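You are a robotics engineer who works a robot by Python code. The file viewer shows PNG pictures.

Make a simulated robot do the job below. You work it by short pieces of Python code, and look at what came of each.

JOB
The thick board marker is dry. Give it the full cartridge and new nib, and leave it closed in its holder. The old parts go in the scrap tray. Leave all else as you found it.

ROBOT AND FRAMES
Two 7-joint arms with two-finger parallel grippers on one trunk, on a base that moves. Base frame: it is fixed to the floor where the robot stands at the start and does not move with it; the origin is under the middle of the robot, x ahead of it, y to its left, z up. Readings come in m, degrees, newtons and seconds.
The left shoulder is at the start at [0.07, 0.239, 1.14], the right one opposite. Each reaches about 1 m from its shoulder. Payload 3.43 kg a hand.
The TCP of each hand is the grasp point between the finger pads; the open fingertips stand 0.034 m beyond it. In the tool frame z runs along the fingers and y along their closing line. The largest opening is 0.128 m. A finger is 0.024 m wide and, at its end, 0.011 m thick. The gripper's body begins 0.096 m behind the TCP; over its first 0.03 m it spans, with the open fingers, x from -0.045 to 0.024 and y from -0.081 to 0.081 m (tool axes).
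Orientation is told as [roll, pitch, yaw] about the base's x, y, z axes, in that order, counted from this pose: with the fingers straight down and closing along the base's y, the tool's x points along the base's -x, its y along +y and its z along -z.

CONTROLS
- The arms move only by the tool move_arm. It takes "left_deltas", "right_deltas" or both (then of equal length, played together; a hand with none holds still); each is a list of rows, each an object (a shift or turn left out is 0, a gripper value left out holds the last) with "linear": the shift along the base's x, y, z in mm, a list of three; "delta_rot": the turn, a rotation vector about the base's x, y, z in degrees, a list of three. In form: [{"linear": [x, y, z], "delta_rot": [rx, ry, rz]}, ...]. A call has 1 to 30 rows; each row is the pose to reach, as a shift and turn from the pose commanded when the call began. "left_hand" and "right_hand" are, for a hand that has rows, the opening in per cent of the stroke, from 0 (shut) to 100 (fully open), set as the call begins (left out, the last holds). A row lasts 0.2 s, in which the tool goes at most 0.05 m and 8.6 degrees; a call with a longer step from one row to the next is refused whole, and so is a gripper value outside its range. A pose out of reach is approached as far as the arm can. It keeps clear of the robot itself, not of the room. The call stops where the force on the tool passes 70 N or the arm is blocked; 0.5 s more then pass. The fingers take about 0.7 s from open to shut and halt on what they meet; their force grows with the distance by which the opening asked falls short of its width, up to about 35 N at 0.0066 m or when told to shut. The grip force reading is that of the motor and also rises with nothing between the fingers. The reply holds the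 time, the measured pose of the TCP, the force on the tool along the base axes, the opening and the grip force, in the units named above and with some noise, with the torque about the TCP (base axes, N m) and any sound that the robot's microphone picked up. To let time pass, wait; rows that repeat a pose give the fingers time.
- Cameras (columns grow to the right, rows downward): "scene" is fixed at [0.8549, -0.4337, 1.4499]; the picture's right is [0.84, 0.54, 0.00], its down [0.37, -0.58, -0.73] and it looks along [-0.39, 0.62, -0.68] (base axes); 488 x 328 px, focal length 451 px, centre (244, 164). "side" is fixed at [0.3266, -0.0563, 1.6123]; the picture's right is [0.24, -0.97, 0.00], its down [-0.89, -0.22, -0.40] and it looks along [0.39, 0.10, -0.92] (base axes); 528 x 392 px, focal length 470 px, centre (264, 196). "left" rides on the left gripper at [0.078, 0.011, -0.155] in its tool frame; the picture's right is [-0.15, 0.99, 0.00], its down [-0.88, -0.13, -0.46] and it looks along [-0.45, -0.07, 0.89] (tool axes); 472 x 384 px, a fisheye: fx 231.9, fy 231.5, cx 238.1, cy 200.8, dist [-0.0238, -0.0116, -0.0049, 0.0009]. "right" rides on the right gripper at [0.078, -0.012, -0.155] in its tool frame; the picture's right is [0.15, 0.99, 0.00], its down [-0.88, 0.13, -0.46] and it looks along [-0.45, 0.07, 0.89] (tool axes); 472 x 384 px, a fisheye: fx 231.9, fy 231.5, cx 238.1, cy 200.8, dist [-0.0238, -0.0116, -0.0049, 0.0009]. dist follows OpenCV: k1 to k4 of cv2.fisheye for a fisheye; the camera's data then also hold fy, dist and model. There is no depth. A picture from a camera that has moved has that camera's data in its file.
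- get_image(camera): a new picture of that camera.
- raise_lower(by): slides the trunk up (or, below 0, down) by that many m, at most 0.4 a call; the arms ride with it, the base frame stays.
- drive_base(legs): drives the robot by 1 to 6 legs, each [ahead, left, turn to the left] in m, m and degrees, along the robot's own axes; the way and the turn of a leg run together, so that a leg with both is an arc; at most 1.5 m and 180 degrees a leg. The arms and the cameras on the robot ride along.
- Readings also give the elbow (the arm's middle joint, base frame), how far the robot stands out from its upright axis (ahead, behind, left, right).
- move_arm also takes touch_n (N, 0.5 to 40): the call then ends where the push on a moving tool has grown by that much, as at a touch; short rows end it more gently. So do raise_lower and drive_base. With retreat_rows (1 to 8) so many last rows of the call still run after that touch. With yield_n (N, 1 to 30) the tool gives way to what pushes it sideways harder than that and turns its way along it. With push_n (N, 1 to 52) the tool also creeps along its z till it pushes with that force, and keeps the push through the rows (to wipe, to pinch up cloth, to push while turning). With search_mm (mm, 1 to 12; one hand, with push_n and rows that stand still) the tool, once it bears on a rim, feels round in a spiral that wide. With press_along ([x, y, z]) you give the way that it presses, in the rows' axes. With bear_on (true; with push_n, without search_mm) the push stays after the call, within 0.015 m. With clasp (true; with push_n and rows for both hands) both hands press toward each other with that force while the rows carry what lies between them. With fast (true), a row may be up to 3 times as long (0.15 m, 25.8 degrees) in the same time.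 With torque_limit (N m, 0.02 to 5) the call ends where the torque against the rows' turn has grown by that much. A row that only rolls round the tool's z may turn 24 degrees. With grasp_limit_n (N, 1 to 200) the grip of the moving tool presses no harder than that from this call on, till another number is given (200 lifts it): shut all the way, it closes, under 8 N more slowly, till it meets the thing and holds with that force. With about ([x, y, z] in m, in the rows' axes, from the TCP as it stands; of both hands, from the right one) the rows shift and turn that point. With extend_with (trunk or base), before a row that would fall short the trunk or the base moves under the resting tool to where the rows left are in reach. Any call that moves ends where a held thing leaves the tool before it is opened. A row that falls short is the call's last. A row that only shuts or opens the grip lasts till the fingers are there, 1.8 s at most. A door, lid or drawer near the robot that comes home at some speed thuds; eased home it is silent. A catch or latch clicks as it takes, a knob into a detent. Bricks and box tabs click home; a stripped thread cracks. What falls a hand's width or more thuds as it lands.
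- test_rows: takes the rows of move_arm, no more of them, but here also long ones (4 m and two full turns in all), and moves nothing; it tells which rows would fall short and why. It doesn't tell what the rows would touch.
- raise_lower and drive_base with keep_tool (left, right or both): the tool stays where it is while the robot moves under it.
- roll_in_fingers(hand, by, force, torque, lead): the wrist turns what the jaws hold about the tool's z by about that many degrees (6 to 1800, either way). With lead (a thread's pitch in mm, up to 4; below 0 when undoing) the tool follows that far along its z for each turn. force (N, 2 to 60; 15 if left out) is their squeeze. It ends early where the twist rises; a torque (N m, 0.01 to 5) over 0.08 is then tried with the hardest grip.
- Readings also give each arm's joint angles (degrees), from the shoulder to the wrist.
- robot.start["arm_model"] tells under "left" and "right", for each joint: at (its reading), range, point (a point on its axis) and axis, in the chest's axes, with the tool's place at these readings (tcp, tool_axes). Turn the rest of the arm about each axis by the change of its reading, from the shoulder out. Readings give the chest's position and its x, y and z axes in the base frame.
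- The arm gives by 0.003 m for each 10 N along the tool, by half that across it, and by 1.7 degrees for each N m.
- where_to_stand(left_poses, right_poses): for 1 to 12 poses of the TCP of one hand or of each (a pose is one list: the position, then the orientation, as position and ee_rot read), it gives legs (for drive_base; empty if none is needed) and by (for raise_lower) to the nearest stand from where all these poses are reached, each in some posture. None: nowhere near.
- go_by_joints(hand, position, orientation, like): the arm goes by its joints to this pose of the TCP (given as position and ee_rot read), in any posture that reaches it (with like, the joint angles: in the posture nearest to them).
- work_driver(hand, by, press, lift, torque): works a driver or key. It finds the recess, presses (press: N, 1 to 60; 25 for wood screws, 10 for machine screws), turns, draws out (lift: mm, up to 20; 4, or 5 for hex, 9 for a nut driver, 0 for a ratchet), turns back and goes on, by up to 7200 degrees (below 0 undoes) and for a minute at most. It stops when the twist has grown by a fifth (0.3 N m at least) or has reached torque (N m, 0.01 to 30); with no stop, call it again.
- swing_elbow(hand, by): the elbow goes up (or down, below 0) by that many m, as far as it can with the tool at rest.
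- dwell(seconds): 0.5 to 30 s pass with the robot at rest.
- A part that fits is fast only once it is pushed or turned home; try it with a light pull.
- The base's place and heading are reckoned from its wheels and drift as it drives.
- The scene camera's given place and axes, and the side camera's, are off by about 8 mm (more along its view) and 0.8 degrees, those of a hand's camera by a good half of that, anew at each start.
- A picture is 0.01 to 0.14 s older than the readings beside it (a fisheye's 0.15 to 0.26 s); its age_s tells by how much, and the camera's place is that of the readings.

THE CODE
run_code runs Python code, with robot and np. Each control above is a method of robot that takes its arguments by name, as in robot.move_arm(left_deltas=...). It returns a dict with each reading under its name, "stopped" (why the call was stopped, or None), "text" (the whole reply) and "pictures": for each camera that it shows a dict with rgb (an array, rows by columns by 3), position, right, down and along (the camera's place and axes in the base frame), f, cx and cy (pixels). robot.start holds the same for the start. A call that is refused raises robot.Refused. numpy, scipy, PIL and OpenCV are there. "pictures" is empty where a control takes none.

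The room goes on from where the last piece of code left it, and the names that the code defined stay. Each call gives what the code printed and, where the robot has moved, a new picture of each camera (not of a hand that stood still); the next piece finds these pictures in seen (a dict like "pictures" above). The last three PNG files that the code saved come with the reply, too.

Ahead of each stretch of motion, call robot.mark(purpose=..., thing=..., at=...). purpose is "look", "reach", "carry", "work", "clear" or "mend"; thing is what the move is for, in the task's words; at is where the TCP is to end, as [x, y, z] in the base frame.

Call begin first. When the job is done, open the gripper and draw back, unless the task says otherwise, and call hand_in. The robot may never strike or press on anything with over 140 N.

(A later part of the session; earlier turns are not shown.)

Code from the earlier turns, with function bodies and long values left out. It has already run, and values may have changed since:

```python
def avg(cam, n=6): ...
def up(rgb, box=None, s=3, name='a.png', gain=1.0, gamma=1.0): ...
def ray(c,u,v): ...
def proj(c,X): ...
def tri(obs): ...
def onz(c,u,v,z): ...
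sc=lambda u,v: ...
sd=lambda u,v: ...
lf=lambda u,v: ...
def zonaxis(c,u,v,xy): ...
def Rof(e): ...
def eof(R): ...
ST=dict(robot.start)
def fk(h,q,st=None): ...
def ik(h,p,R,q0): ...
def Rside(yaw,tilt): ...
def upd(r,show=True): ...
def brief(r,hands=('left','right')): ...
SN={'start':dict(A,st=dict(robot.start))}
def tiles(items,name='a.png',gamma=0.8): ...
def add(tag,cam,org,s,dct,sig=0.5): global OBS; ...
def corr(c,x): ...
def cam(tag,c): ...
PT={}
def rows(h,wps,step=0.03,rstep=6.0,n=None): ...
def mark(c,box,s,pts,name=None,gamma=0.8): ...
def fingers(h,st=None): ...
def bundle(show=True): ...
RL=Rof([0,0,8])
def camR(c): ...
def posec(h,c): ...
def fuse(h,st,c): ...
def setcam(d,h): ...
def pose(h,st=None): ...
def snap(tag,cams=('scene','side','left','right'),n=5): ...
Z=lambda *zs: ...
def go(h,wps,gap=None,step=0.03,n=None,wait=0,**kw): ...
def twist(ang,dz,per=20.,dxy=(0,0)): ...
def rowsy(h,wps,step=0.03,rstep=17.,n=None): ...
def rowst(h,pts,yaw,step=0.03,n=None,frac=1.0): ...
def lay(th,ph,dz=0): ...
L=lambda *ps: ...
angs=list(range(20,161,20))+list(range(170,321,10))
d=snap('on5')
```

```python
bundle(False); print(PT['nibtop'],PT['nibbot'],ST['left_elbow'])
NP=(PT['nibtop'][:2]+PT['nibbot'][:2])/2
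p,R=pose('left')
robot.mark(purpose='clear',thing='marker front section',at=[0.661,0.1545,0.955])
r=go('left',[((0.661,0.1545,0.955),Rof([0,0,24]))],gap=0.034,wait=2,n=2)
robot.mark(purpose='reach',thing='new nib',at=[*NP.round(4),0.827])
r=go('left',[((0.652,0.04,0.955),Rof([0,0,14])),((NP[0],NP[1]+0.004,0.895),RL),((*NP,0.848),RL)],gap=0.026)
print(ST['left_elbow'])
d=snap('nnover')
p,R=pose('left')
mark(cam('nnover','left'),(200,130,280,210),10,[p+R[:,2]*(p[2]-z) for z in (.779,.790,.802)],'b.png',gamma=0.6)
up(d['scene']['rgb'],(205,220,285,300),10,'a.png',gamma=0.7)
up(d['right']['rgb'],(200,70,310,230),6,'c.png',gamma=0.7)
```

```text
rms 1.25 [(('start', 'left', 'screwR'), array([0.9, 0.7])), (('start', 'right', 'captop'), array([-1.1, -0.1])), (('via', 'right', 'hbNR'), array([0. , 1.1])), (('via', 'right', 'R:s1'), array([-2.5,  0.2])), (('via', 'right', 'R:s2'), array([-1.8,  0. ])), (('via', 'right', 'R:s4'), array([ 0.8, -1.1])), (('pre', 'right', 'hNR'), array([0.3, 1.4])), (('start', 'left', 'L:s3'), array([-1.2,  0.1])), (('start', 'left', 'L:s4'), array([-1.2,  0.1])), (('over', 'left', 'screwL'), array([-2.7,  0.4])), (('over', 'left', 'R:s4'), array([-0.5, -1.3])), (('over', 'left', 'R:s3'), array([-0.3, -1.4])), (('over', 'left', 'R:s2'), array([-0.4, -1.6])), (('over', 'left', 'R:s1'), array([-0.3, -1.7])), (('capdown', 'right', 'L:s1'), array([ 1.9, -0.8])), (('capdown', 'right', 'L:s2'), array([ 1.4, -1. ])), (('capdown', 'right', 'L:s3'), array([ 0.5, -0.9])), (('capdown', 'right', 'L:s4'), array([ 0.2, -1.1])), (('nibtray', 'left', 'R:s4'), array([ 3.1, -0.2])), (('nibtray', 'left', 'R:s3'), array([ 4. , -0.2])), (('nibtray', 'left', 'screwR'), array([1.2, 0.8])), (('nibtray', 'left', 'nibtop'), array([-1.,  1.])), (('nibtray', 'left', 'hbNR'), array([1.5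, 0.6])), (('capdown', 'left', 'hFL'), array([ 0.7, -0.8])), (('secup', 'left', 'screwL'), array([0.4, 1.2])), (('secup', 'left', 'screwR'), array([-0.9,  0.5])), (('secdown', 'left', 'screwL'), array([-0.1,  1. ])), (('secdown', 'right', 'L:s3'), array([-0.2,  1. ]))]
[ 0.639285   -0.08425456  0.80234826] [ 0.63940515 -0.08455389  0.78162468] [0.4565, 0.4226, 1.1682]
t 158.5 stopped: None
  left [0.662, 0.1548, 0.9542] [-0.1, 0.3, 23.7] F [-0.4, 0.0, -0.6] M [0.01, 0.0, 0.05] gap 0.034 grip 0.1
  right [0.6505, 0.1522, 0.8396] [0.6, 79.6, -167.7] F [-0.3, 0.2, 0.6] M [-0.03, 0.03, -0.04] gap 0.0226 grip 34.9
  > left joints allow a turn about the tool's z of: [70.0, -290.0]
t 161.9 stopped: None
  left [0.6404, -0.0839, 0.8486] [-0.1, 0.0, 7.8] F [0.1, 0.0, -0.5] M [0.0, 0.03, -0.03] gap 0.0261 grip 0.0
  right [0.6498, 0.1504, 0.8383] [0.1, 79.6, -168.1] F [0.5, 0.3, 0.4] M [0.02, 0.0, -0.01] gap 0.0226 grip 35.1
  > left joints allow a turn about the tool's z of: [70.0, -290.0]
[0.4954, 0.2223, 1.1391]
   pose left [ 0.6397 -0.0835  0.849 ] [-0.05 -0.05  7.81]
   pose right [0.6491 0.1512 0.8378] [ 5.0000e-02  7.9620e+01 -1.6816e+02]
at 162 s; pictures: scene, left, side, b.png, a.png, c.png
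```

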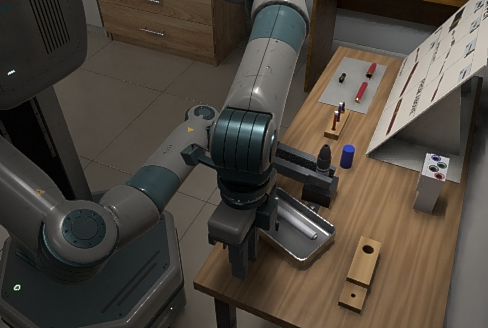

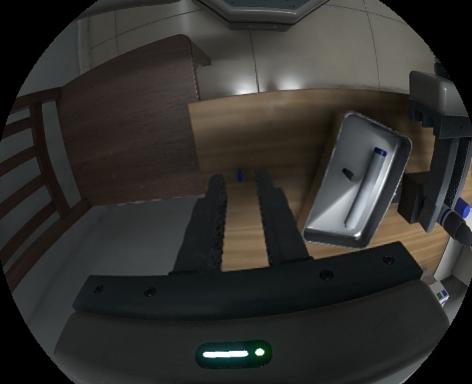

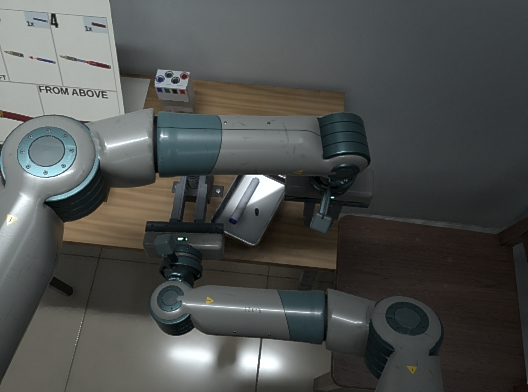

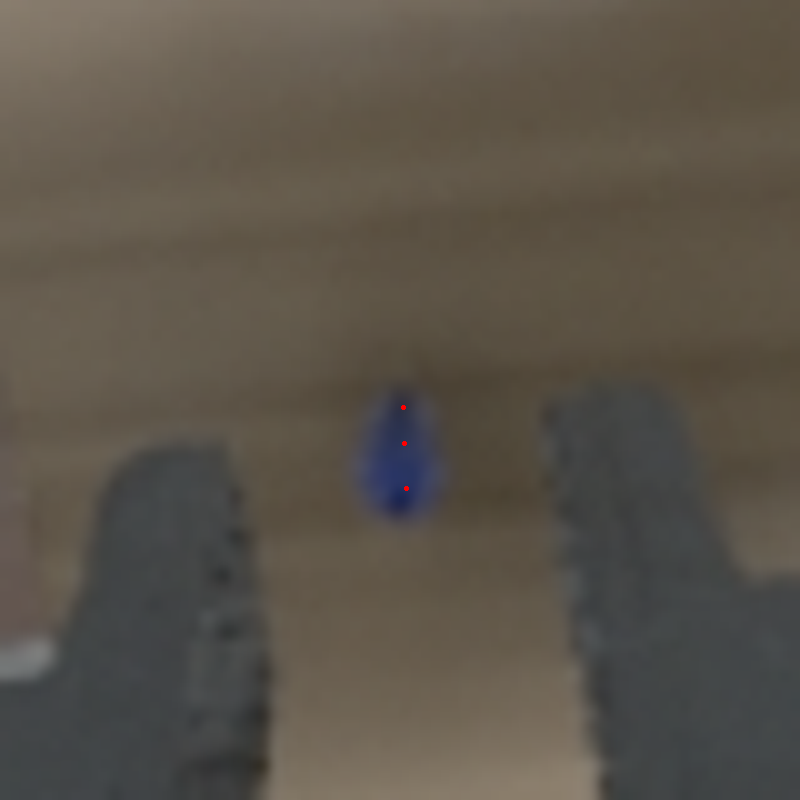

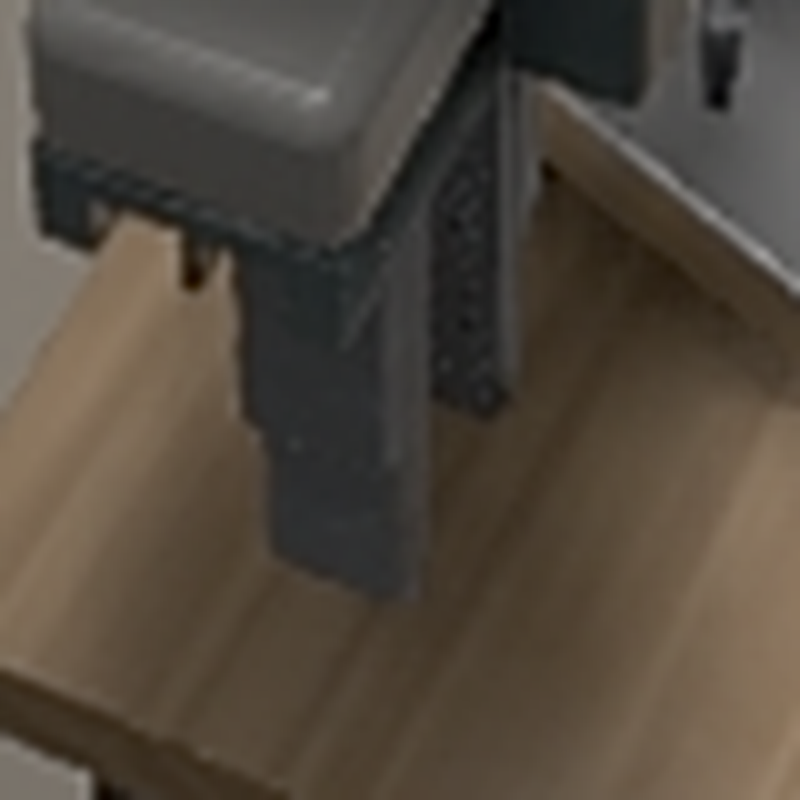

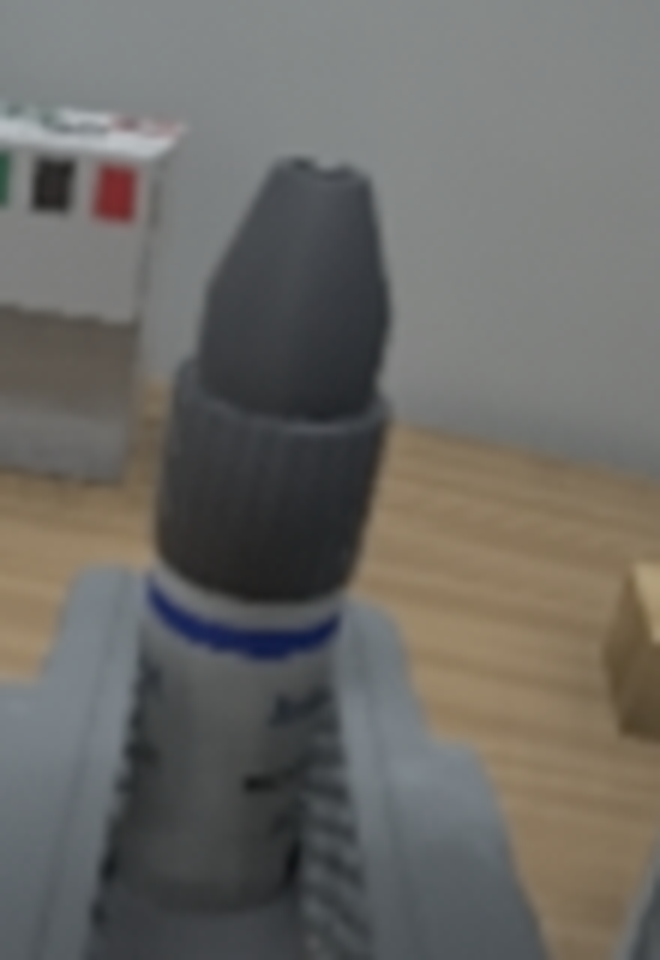

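```python
r=brief(robot.move_arm(left_deltas=L((0,-0.3,-9),(0,-0.5,-17),(0,-0.5,-21.5)),left_hand=13),('left',))
d=snap('nnround')
p,R=pose('left')
mark(cam('nnround','left'),(200,145,280,225),10,[p+R[:,2]*(p[2]-z) for z in (.779,.790,.802)]+fingers('left'),'b.png',gamma=0.5)
mark(cam('nnround','right'),(405,240,472,320),10,fingers('left'),'a.png',gamma=0.5)
```

```text
t 162.9 stopped: None
  left [0.6403, -0.087, 0.8279] [-0.1, 0.0, 7.8] F [0.0, 0.2, 0.2] M [0.0, -0.01, 0.03] gap 0.0169 grip 0.0
  > left joints allow a turn about the tool's z of: [70.0, -270.0]
   pose left [ 0.6398 -0.086   0.8282] [-0.08  0.04  7.81]
   pose right [0.6491 0.1512 0.8378] [ 1.3000e-01  7.9620e+01 -1.6814e+02]
at 163 s; pictures: scene, left, side, b.png, a.png
```

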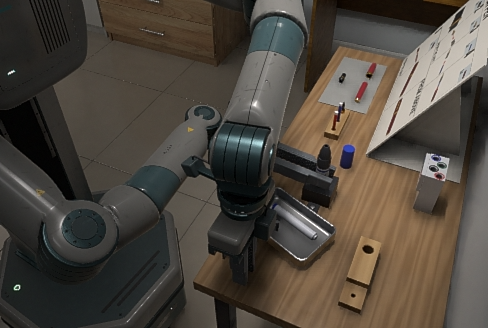

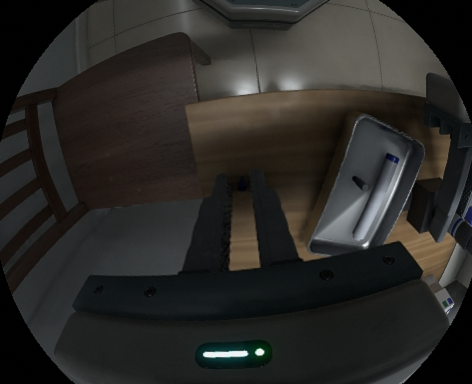

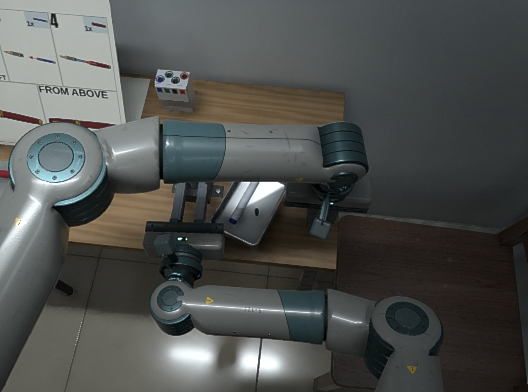

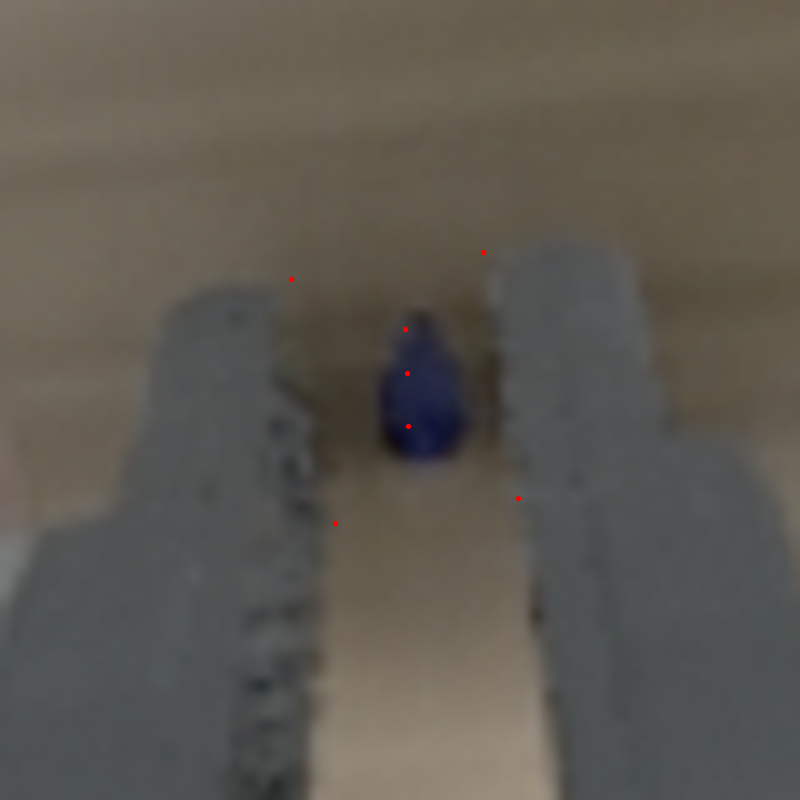

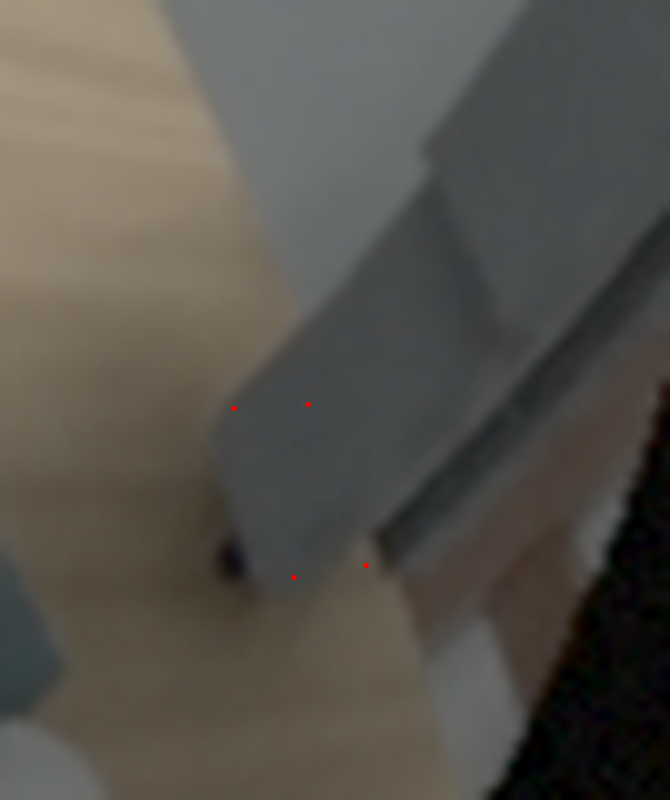

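```python
r=brief(robot.move_arm(left_deltas=L((0,1.1,-0.8))),('left',))
d=snap('nnround2')
p,R=pose('left')
mark(cam('nnround2','left'),(200,145,280,225),10,[p+R[:,2]*(p[2]-z) for z in (.779,.790,.802)]+fingers('left'),'b.png',gamma=0.5)
```

```text
t 164.0 stopped: None
  left [0.6391, -0.0837, 0.826] [-0.1, 0.0, 7.9] F [-0.1, 0.5, 0.5] M [0.0, 0.0, -0.01] gap 0.0169 grip 0.1
  > left joints allow a turn about the tool's z of: [70.0, -270.0]
   pose left [ 0.6398 -0.0832  0.826 ] [-0.07  0.    7.88]
   pose right [0.6491 0.1513 0.8378] [   0.23   79.62 -168.12]
at 164 s; pictures: scene, side, b.png
```

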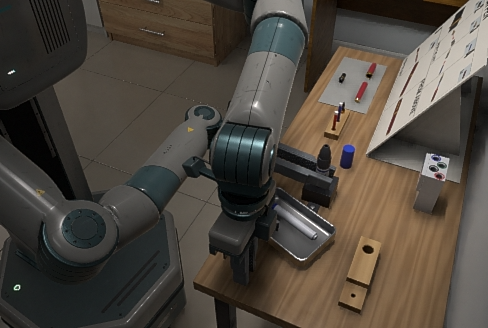

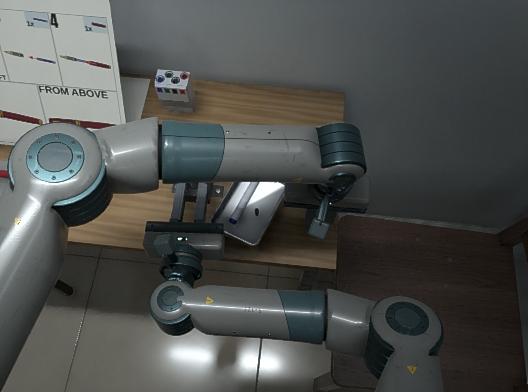

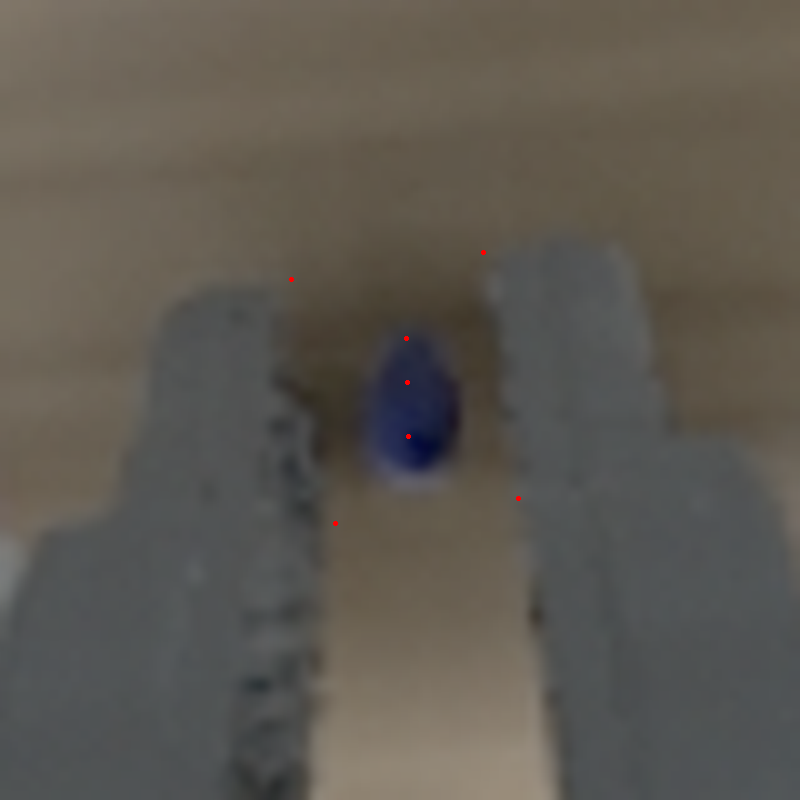

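```python
r=brief(robot.move_arm(left_deltas=Z(0),left_hand=0,grasp_limit_n=7),('left',))
d=snap('nnheld'); p,R=pose('left')
robot.mark(purpose='carry',thing='new nib',at=[0.6615,0.154,0.946])
if 0.004<r['left_finger_gap']<0.009:
    r=go('left',[(p+[0.001,0.003,0.06],RL),((0.652,0.04,0.97),None),((0.6615,0.154,0.964),None)],grasp_limit_n=30)
d=snap('nnabove')
tiles([(SN['nibout']['right'],(215,30,305,140),8),(d['right'],(215,30,305,140),8)],'a.png',0.7)
tiles([(SN['nibout']['left'],(205,140,275,220),7),(SN['nnheld']['left'],(205,140,275,220),7),(d['left'],(205,140,275,220),7)],'b.png',0.5)
tiles([(SN['nibout']['scene'],(308,120,348,170),16),(d['scene'],(308,120,348,170),16)],'c.png',0.6)
```

```text
t 165.7 stopped: None
  left [0.6392, -0.0826, 0.8276] [0.0, -0.1, 7.9] F [-0.2, 0.6, -0.5] M [0.01, -0.01, 0.0] gap 0.0065 grip 25.9
  > left_mean force: [0.06, 0.22, 0.06]
  > right_mean force: [0.25, 0.23, 0.46]
  > left joints allow a turn about the tool's z of: [70.0, -270.0]
   pose left [ 0.6398 -0.0828  0.8269] [ 0.02 -0.06  7.87]
   pose right [0.6491 0.1512 0.8378] [ 1.3000e-01  7.9620e+01 -1.6821e+02]
t 169.8 stopped: None
  left [0.6615, 0.1538, 0.9615] [0.0, 0.0, 7.9] F [-0.4, 0.3, 0.3] M [0.03, -0.03, 0.02] gap 0.0064 grip 32.4
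  right [0.6493, 0.1509, 0.8388] [0.5, 79.7, -167.9] F [-0.6, -0.8, 0.5] M [-0.03, 0.0, 0.0] gap 0.0226 grip 35.2
  > left joints allow a turn about the tool's z of: [50.0, -300.0]
   pose left [0.6616 0.154  0.962 ] [0.01 0.   7.91]
   pose right [0.6492 0.1515 0.838 ] [   0.39   79.69 -167.93]
at 170 s; pictures: scene, left, side, a.png, b.png, c.png
```

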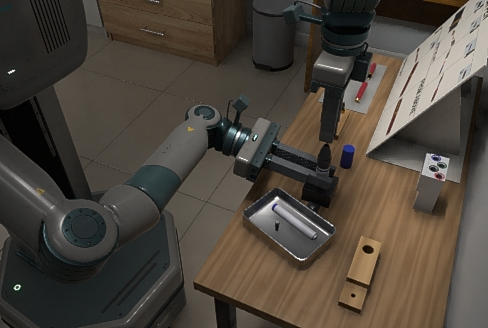

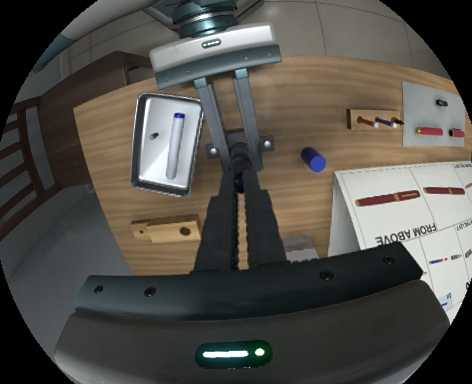

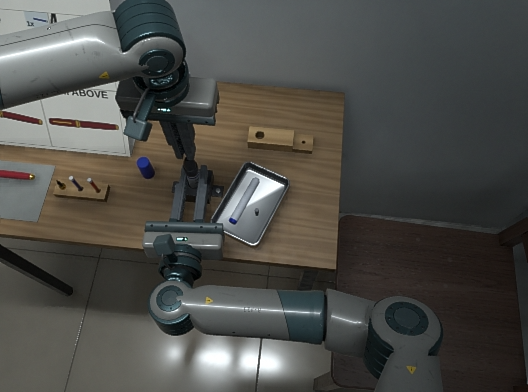

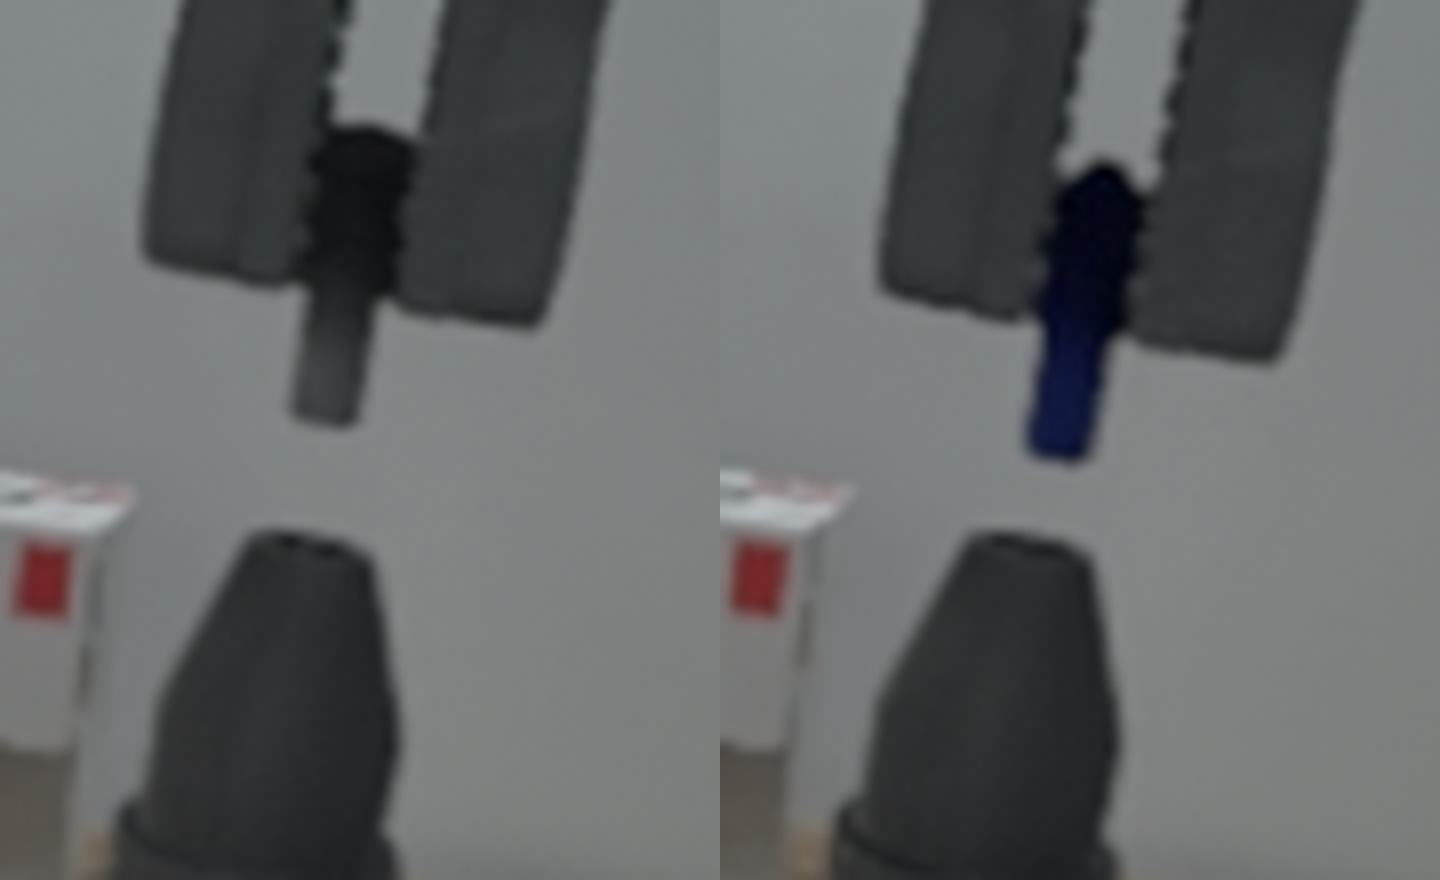

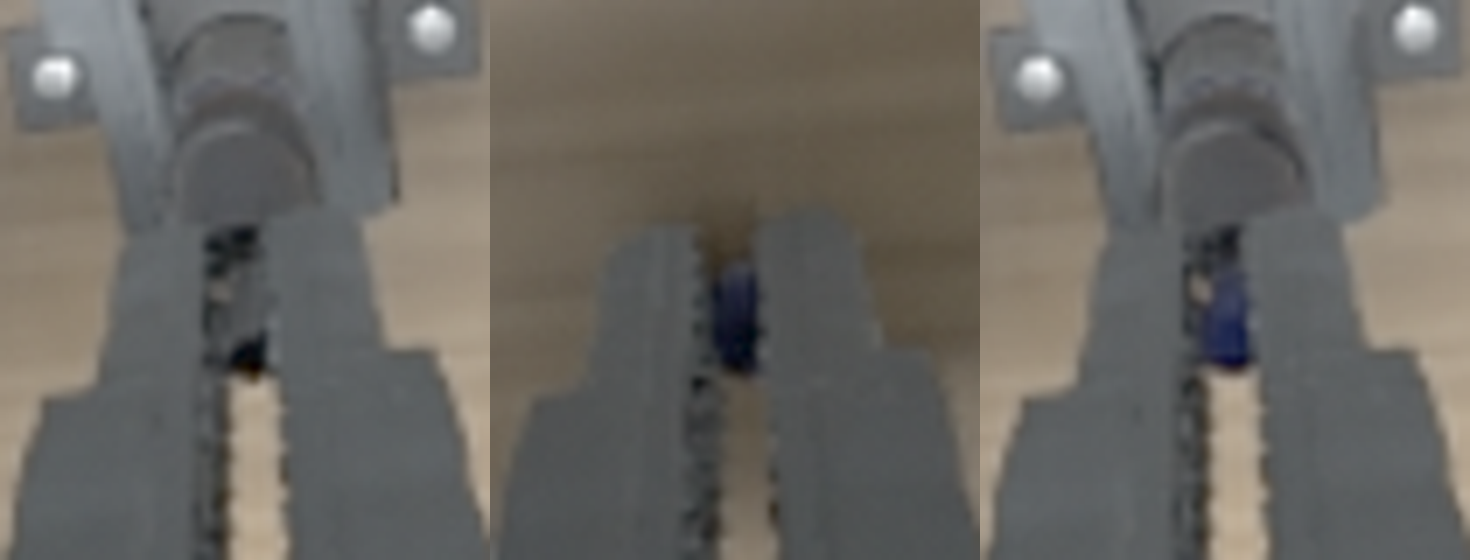

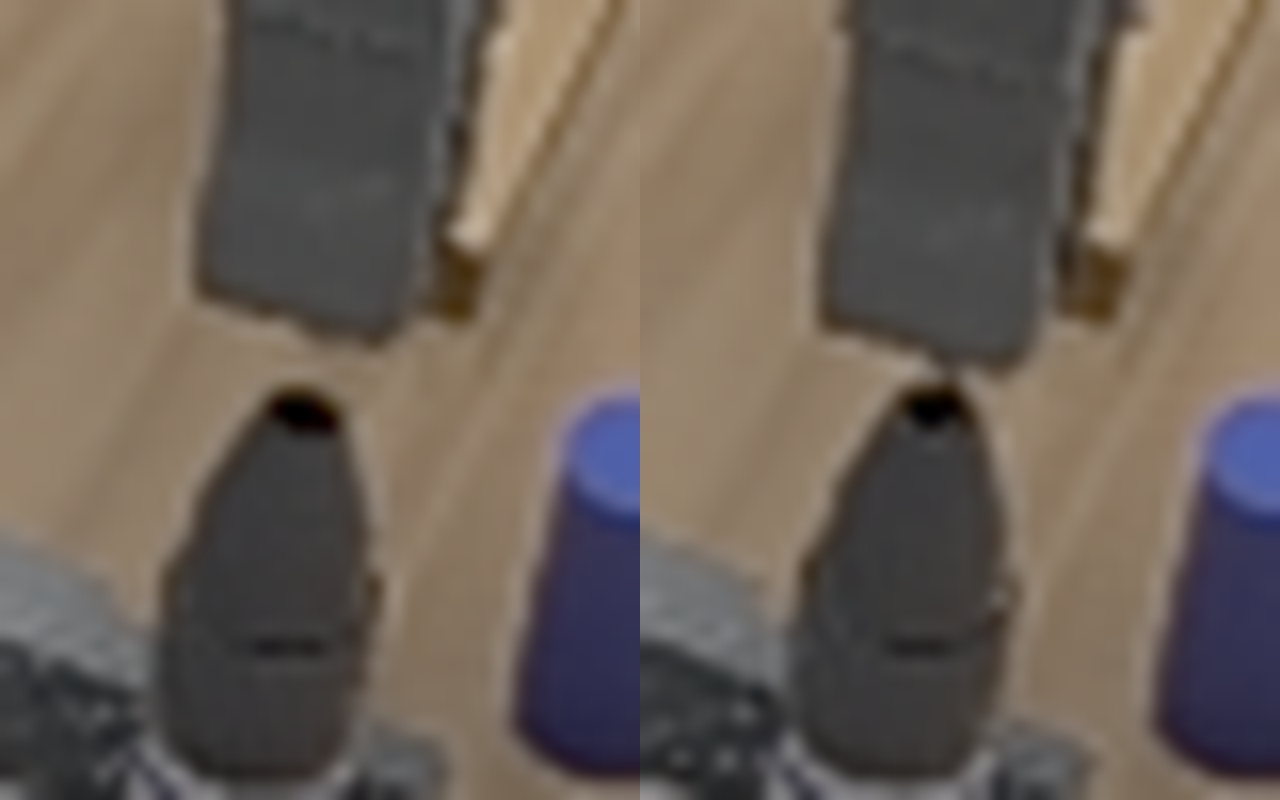

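```python
r=brief(robot.move_arm(left_deltas=L((-0.3,1.1,-2),*[(-0.3,1.1,-z) for z in (4,5.5,7,8.5,10,11.5,13,14.5,16,17.5,19)]),touch_n=3))
d=snap('nnin')
tiles([(SN['nibheld']['right'],(215,30,305,140),8),(d['right'],(215,30,305,140),8)],'a.png',0.6)
```

```text
t 172.7 stopped: stopped in row 12 (left hand): the force on the tool changed by as much as was asked; the commanded pose now lies on the row's line, as far along as the tool got
  left [0.6603, 0.1544, 0.949] [0.0, 0.1, 7.9] F [-0.8, 0.1, -0.7] M [-0.03, 0.01, 0.0] gap 0.0064 grip 32.3
  right [0.6496, 0.1509, 0.8388] [0.5, 79.6, -167.7] F [0.9, 0.2, 0.4] M [-0.04, 0.0, 0.0] gap 0.0226 grip 35.0
  > left joints allow a turn about the tool's z of: [50.0, -290.0]
   pose left [0.6609 0.1546 0.9484] [0.01 0.08 7.87]
   pose right [0.6494 0.1515 0.8379] [   0.45   79.59 -167.74]
at 173 s; pictures: scene, left, side, a.png
```

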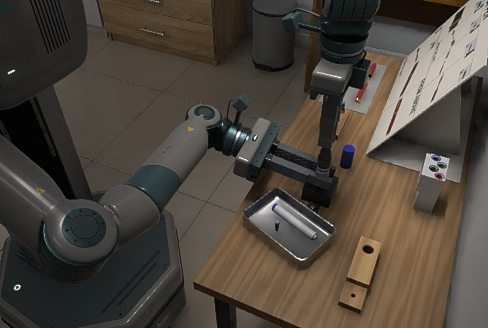

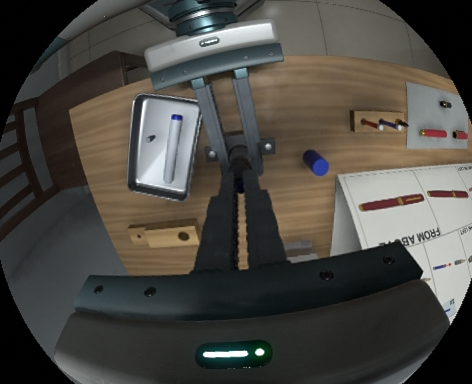

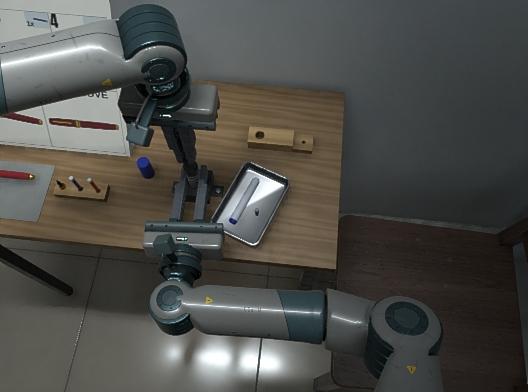

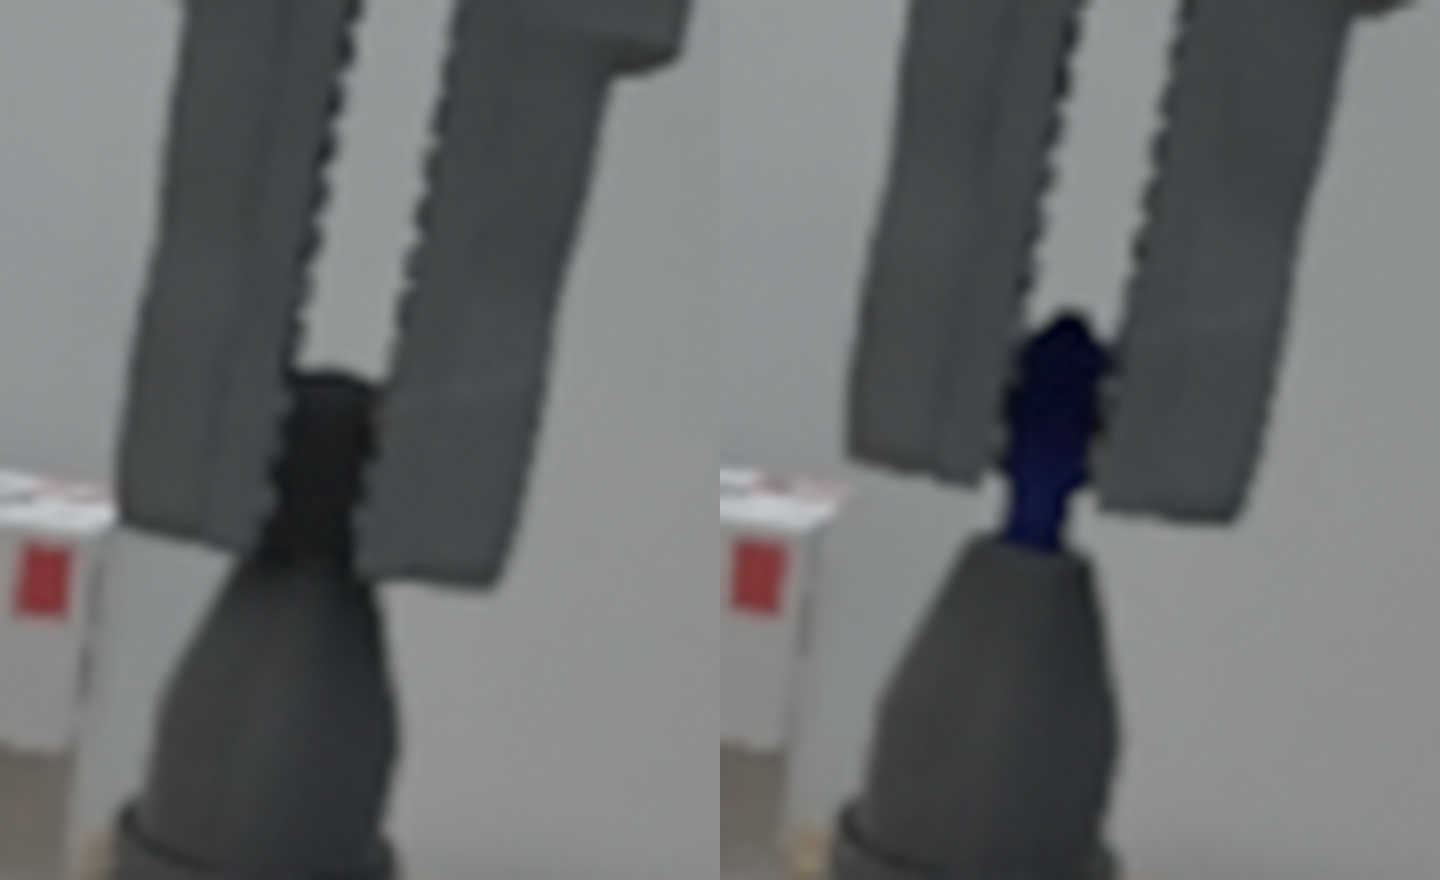

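```python
robot.mark(purpose='work',thing='new nib',at=[0.661,0.1545,0.943])
r=brief(robot.move_arm(left_deltas=Z(-1.5,-3,-4.5,-6,-7,-8,-9,-10,-10,-10),touch_n=20))
d=snap('nnpress')
tiles([(SN['nibheld']['right'],(215,30,305,140),8),(d['right'],(215,30,305,140),8)],'a.png',0.6)
```

```text
t 174.8 stopped: None
  left [0.6603, 0.1546, 0.9436] [-0.1, 0.0, 7.9] F [-3.1, 0.6, 6.2] M [0.03, 0.03, 0.0] gap 0.0064 grip 32.4
  right [0.6497, 0.1509, 0.8387] [-0.2, 79.5, -168.6] F [2.1, 0.6, 0.6] M [0.07, 0.19, -0.04] gap 0.0226 grip 34.8
  > left_mean force: [-2.38, 0.77, 5.74]
  > right_mean force: [1.97, -0.17, 0.73]
  > left joints allow a turn about the tool's z of: [50.0, -290.0]
  > heard: snap
   pose left [0.6605 0.1547 0.9437] [-0.09 -0.01  7.92]
   pose right [0.6491 0.1517 0.8381] [  -0.24   79.49 -168.59]
at 175 s; pictures: scene, left, side, a.png
```

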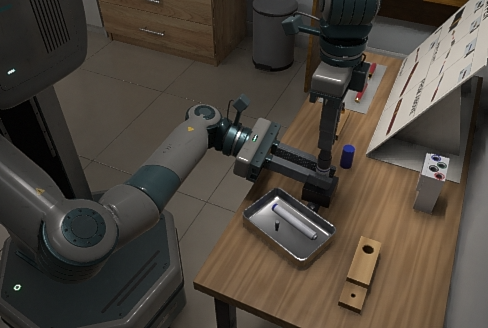

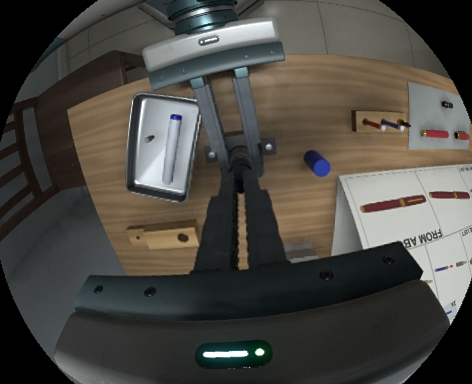

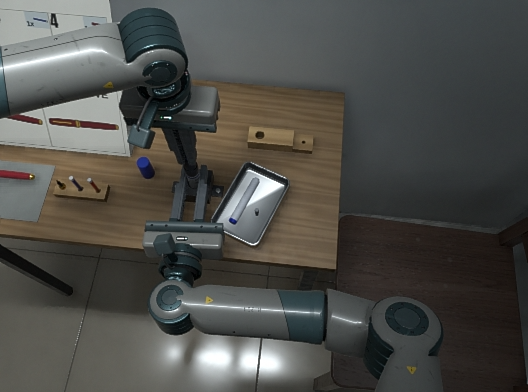

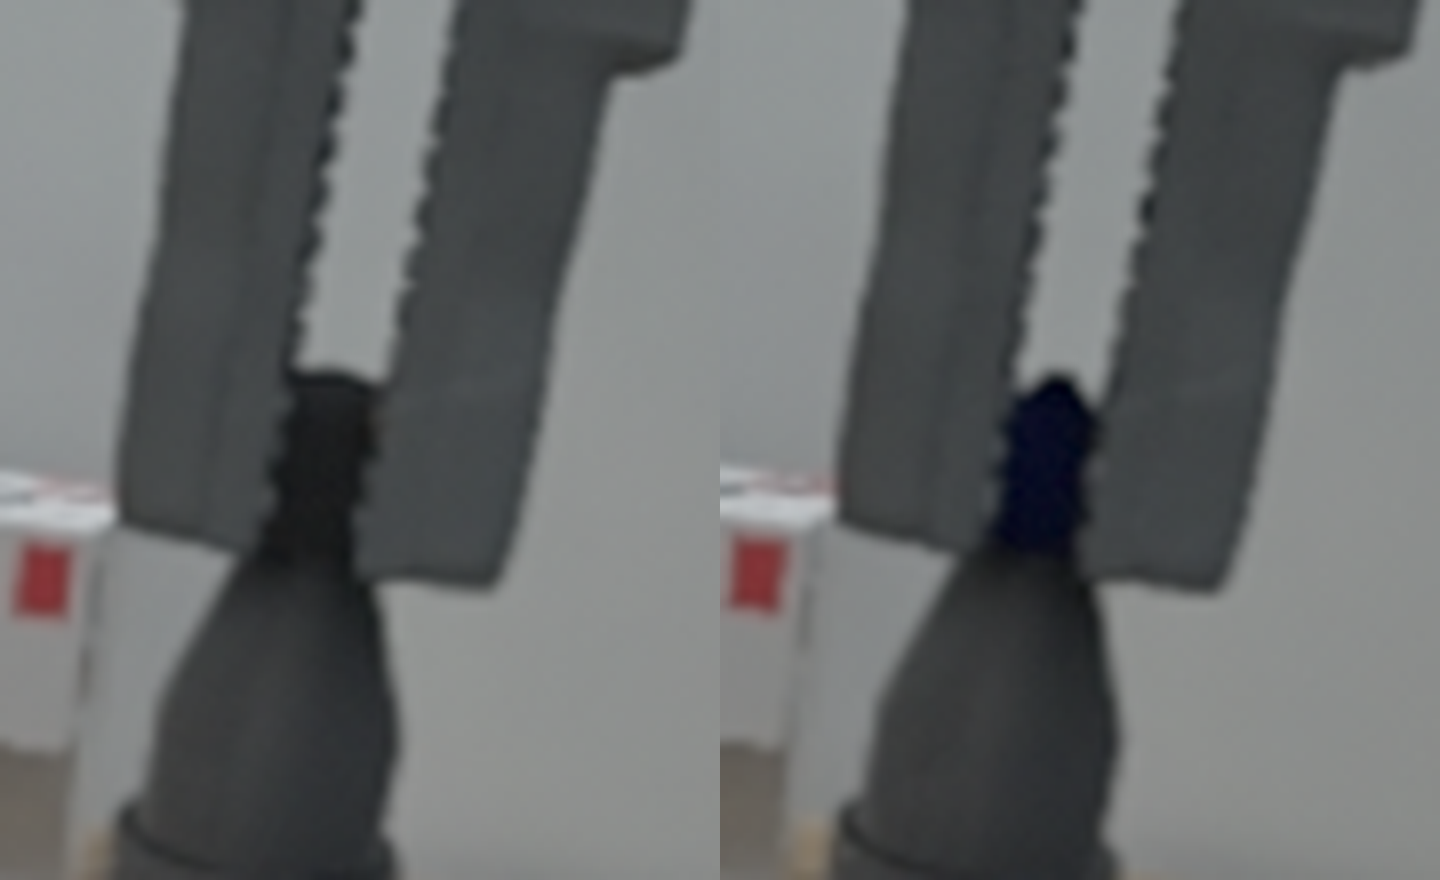

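```python
r=brief(robot.move_arm(left_deltas=Z(1.5,3,4,4,4,4)))
d=snap('nnpull')
tiles([(SN['nnpress']['right'],(215,30,305,140),8),(d['right'],(215,30,305,140),8)],'a.png',0.6)
```

```text
t 176.2 stopped: None
  left [0.66, 0.1544, 0.944] [0.0, 0.0, 7.9] F [-1.5, 0.3, -2.9] M [0.04, 0.08, -0.02] gap 0.0064 grip 32.5
  right [0.6496, 0.1508, 0.839] [-0.1, 79.5, -168.4] F [2.1, -1.0, 1.5] M [0.06, 0.07, -0.01] gap 0.0226 grip 35.0
  > left_mean force: [-0.73, 0.76, -1.36]
  > right_mean force: [0.84, -0.5, 0.92]
  > left joints allow a turn about the tool's z of: [50.0, -290.0]
   pose left [0.6602 0.1545 0.9441] [0.   0.01 7.92]
   pose right [0.6493 0.1511 0.839 ] [  -0.19   79.51 -168.48]
at 176 s; pictures: scene, side, a.png
```

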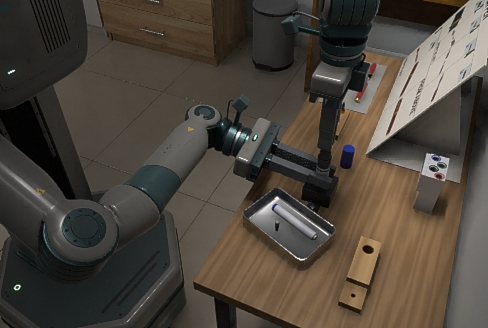

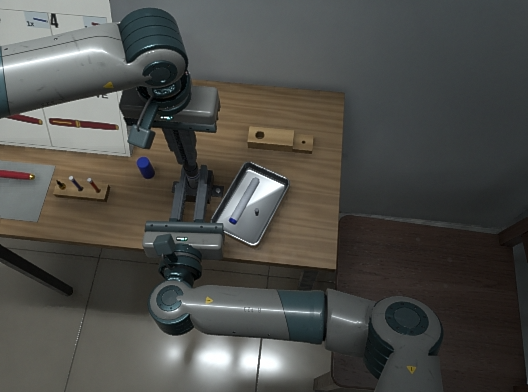

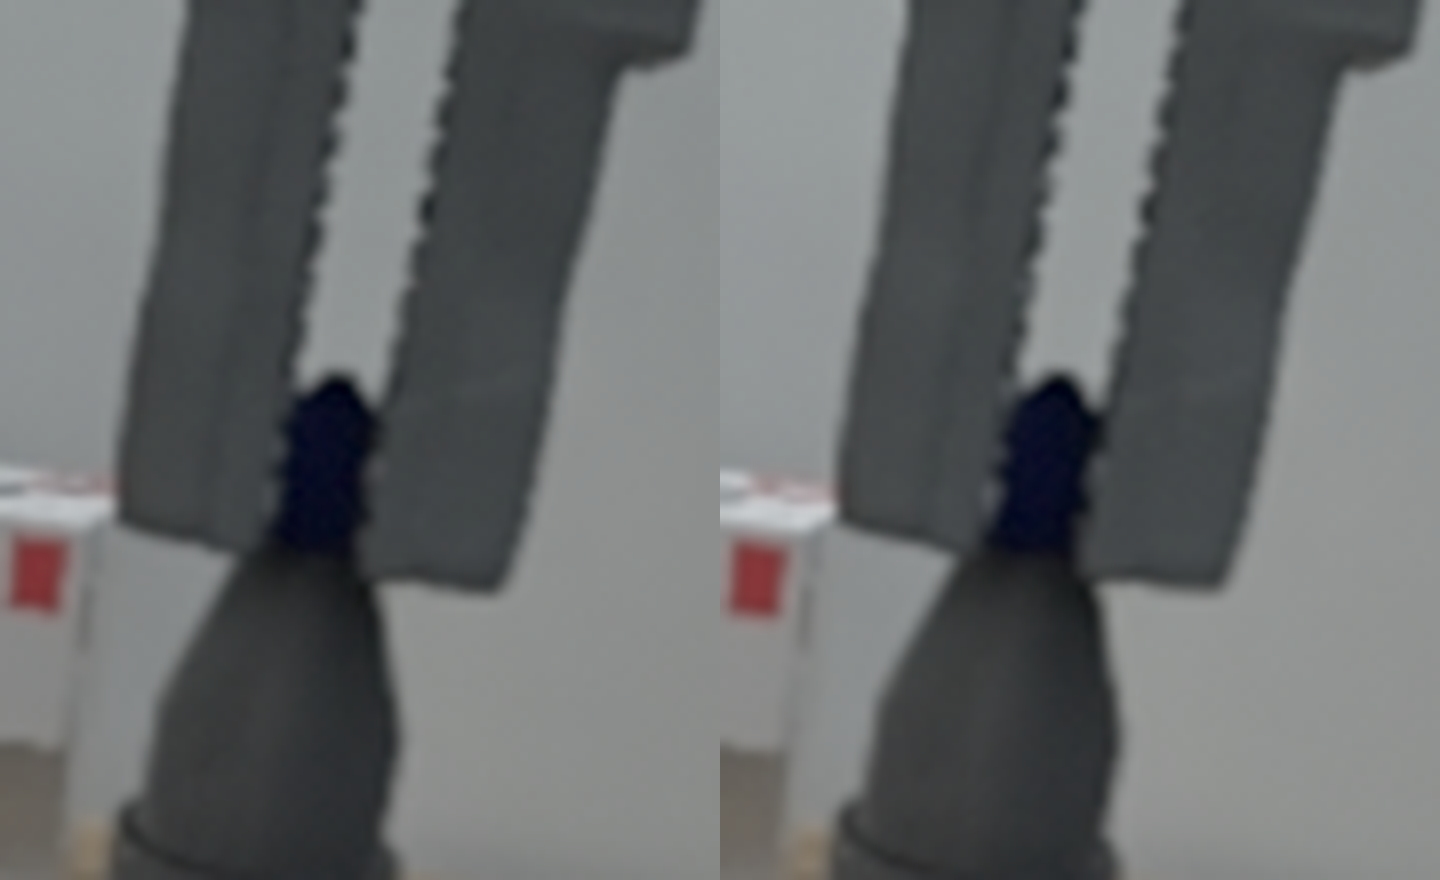

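```python
p,R=pose('left')
robot.mark(purpose='clear',thing='new nib',at=(p+[0,0,0.027]).round(3).tolist())
r=go('left',[(p+[0,0,0.027],None)],gap=0.042,wait=2,n=2,grasp_limit_n=200)
CP=np.array([0.672,0.2595])
robot.mark(purpose='reach',thing='marker cap',at=[*CP,0.829])
r=go('left',[((0.667,0.22,0.97),RL),((*CP,0.905),None),((*CP,0.85),None)])
d=snap('capover')
p,R=pose('left')
mark(cam('capover','left'),(180,130,300,250),7,[p+R[:,2]*(p[2]-z) for z in (.826,.779)],'b.png',gamma=0.6)
tiles([(SN['capdown']['right'],(215,55,295,185),8),(d['right'],(215,55,295,185),8)],'a.png',0.7)
```

```text
t 177.8 stopped: None
  left [0.6602, 0.1532, 0.9697] [0.0, 0.1, 7.9] F [0.0, -0.5, -0.3] M [-0.01, -0.03, -0.02] gap 0.0416 grip 0.1
  right [0.6493, 0.151, 0.8388] [0.4, 79.7, -167.9] F [0.3, -0.5, 1.1] M [0.01, -0.03, -0.01] gap 0.0226 grip 35.7
  > left joints allow a turn about the tool's z of: [50.0, -300.0]
t 180.3 stopped: None
  left [0.6724, 0.2604, 0.8487] [0.1, -0.2, 8.0] F [0.1, -0.3, -0.4] M [0.02, 0.02, 0.02] gap 0.0416 grip 0.0
  right [0.6493, 0.1509, 0.8388] [0.5, 79.7, -167.9] F [-0.4, 0.9, -0.5] M [0.02, 0.02, -0.01] gap 0.0226 grip 35.0
  > left joints allow a turn about the tool's z of: [40.0, -290.0]
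   pose left [0.6723 0.2599 0.8492] [ 0.11 -0.2   7.98]
   pose right [0.649  0.1512 0.8387] [   0.4    79.66 -167.95]
at 180 s; pictures: scene, left, side, b.png, a.png
```

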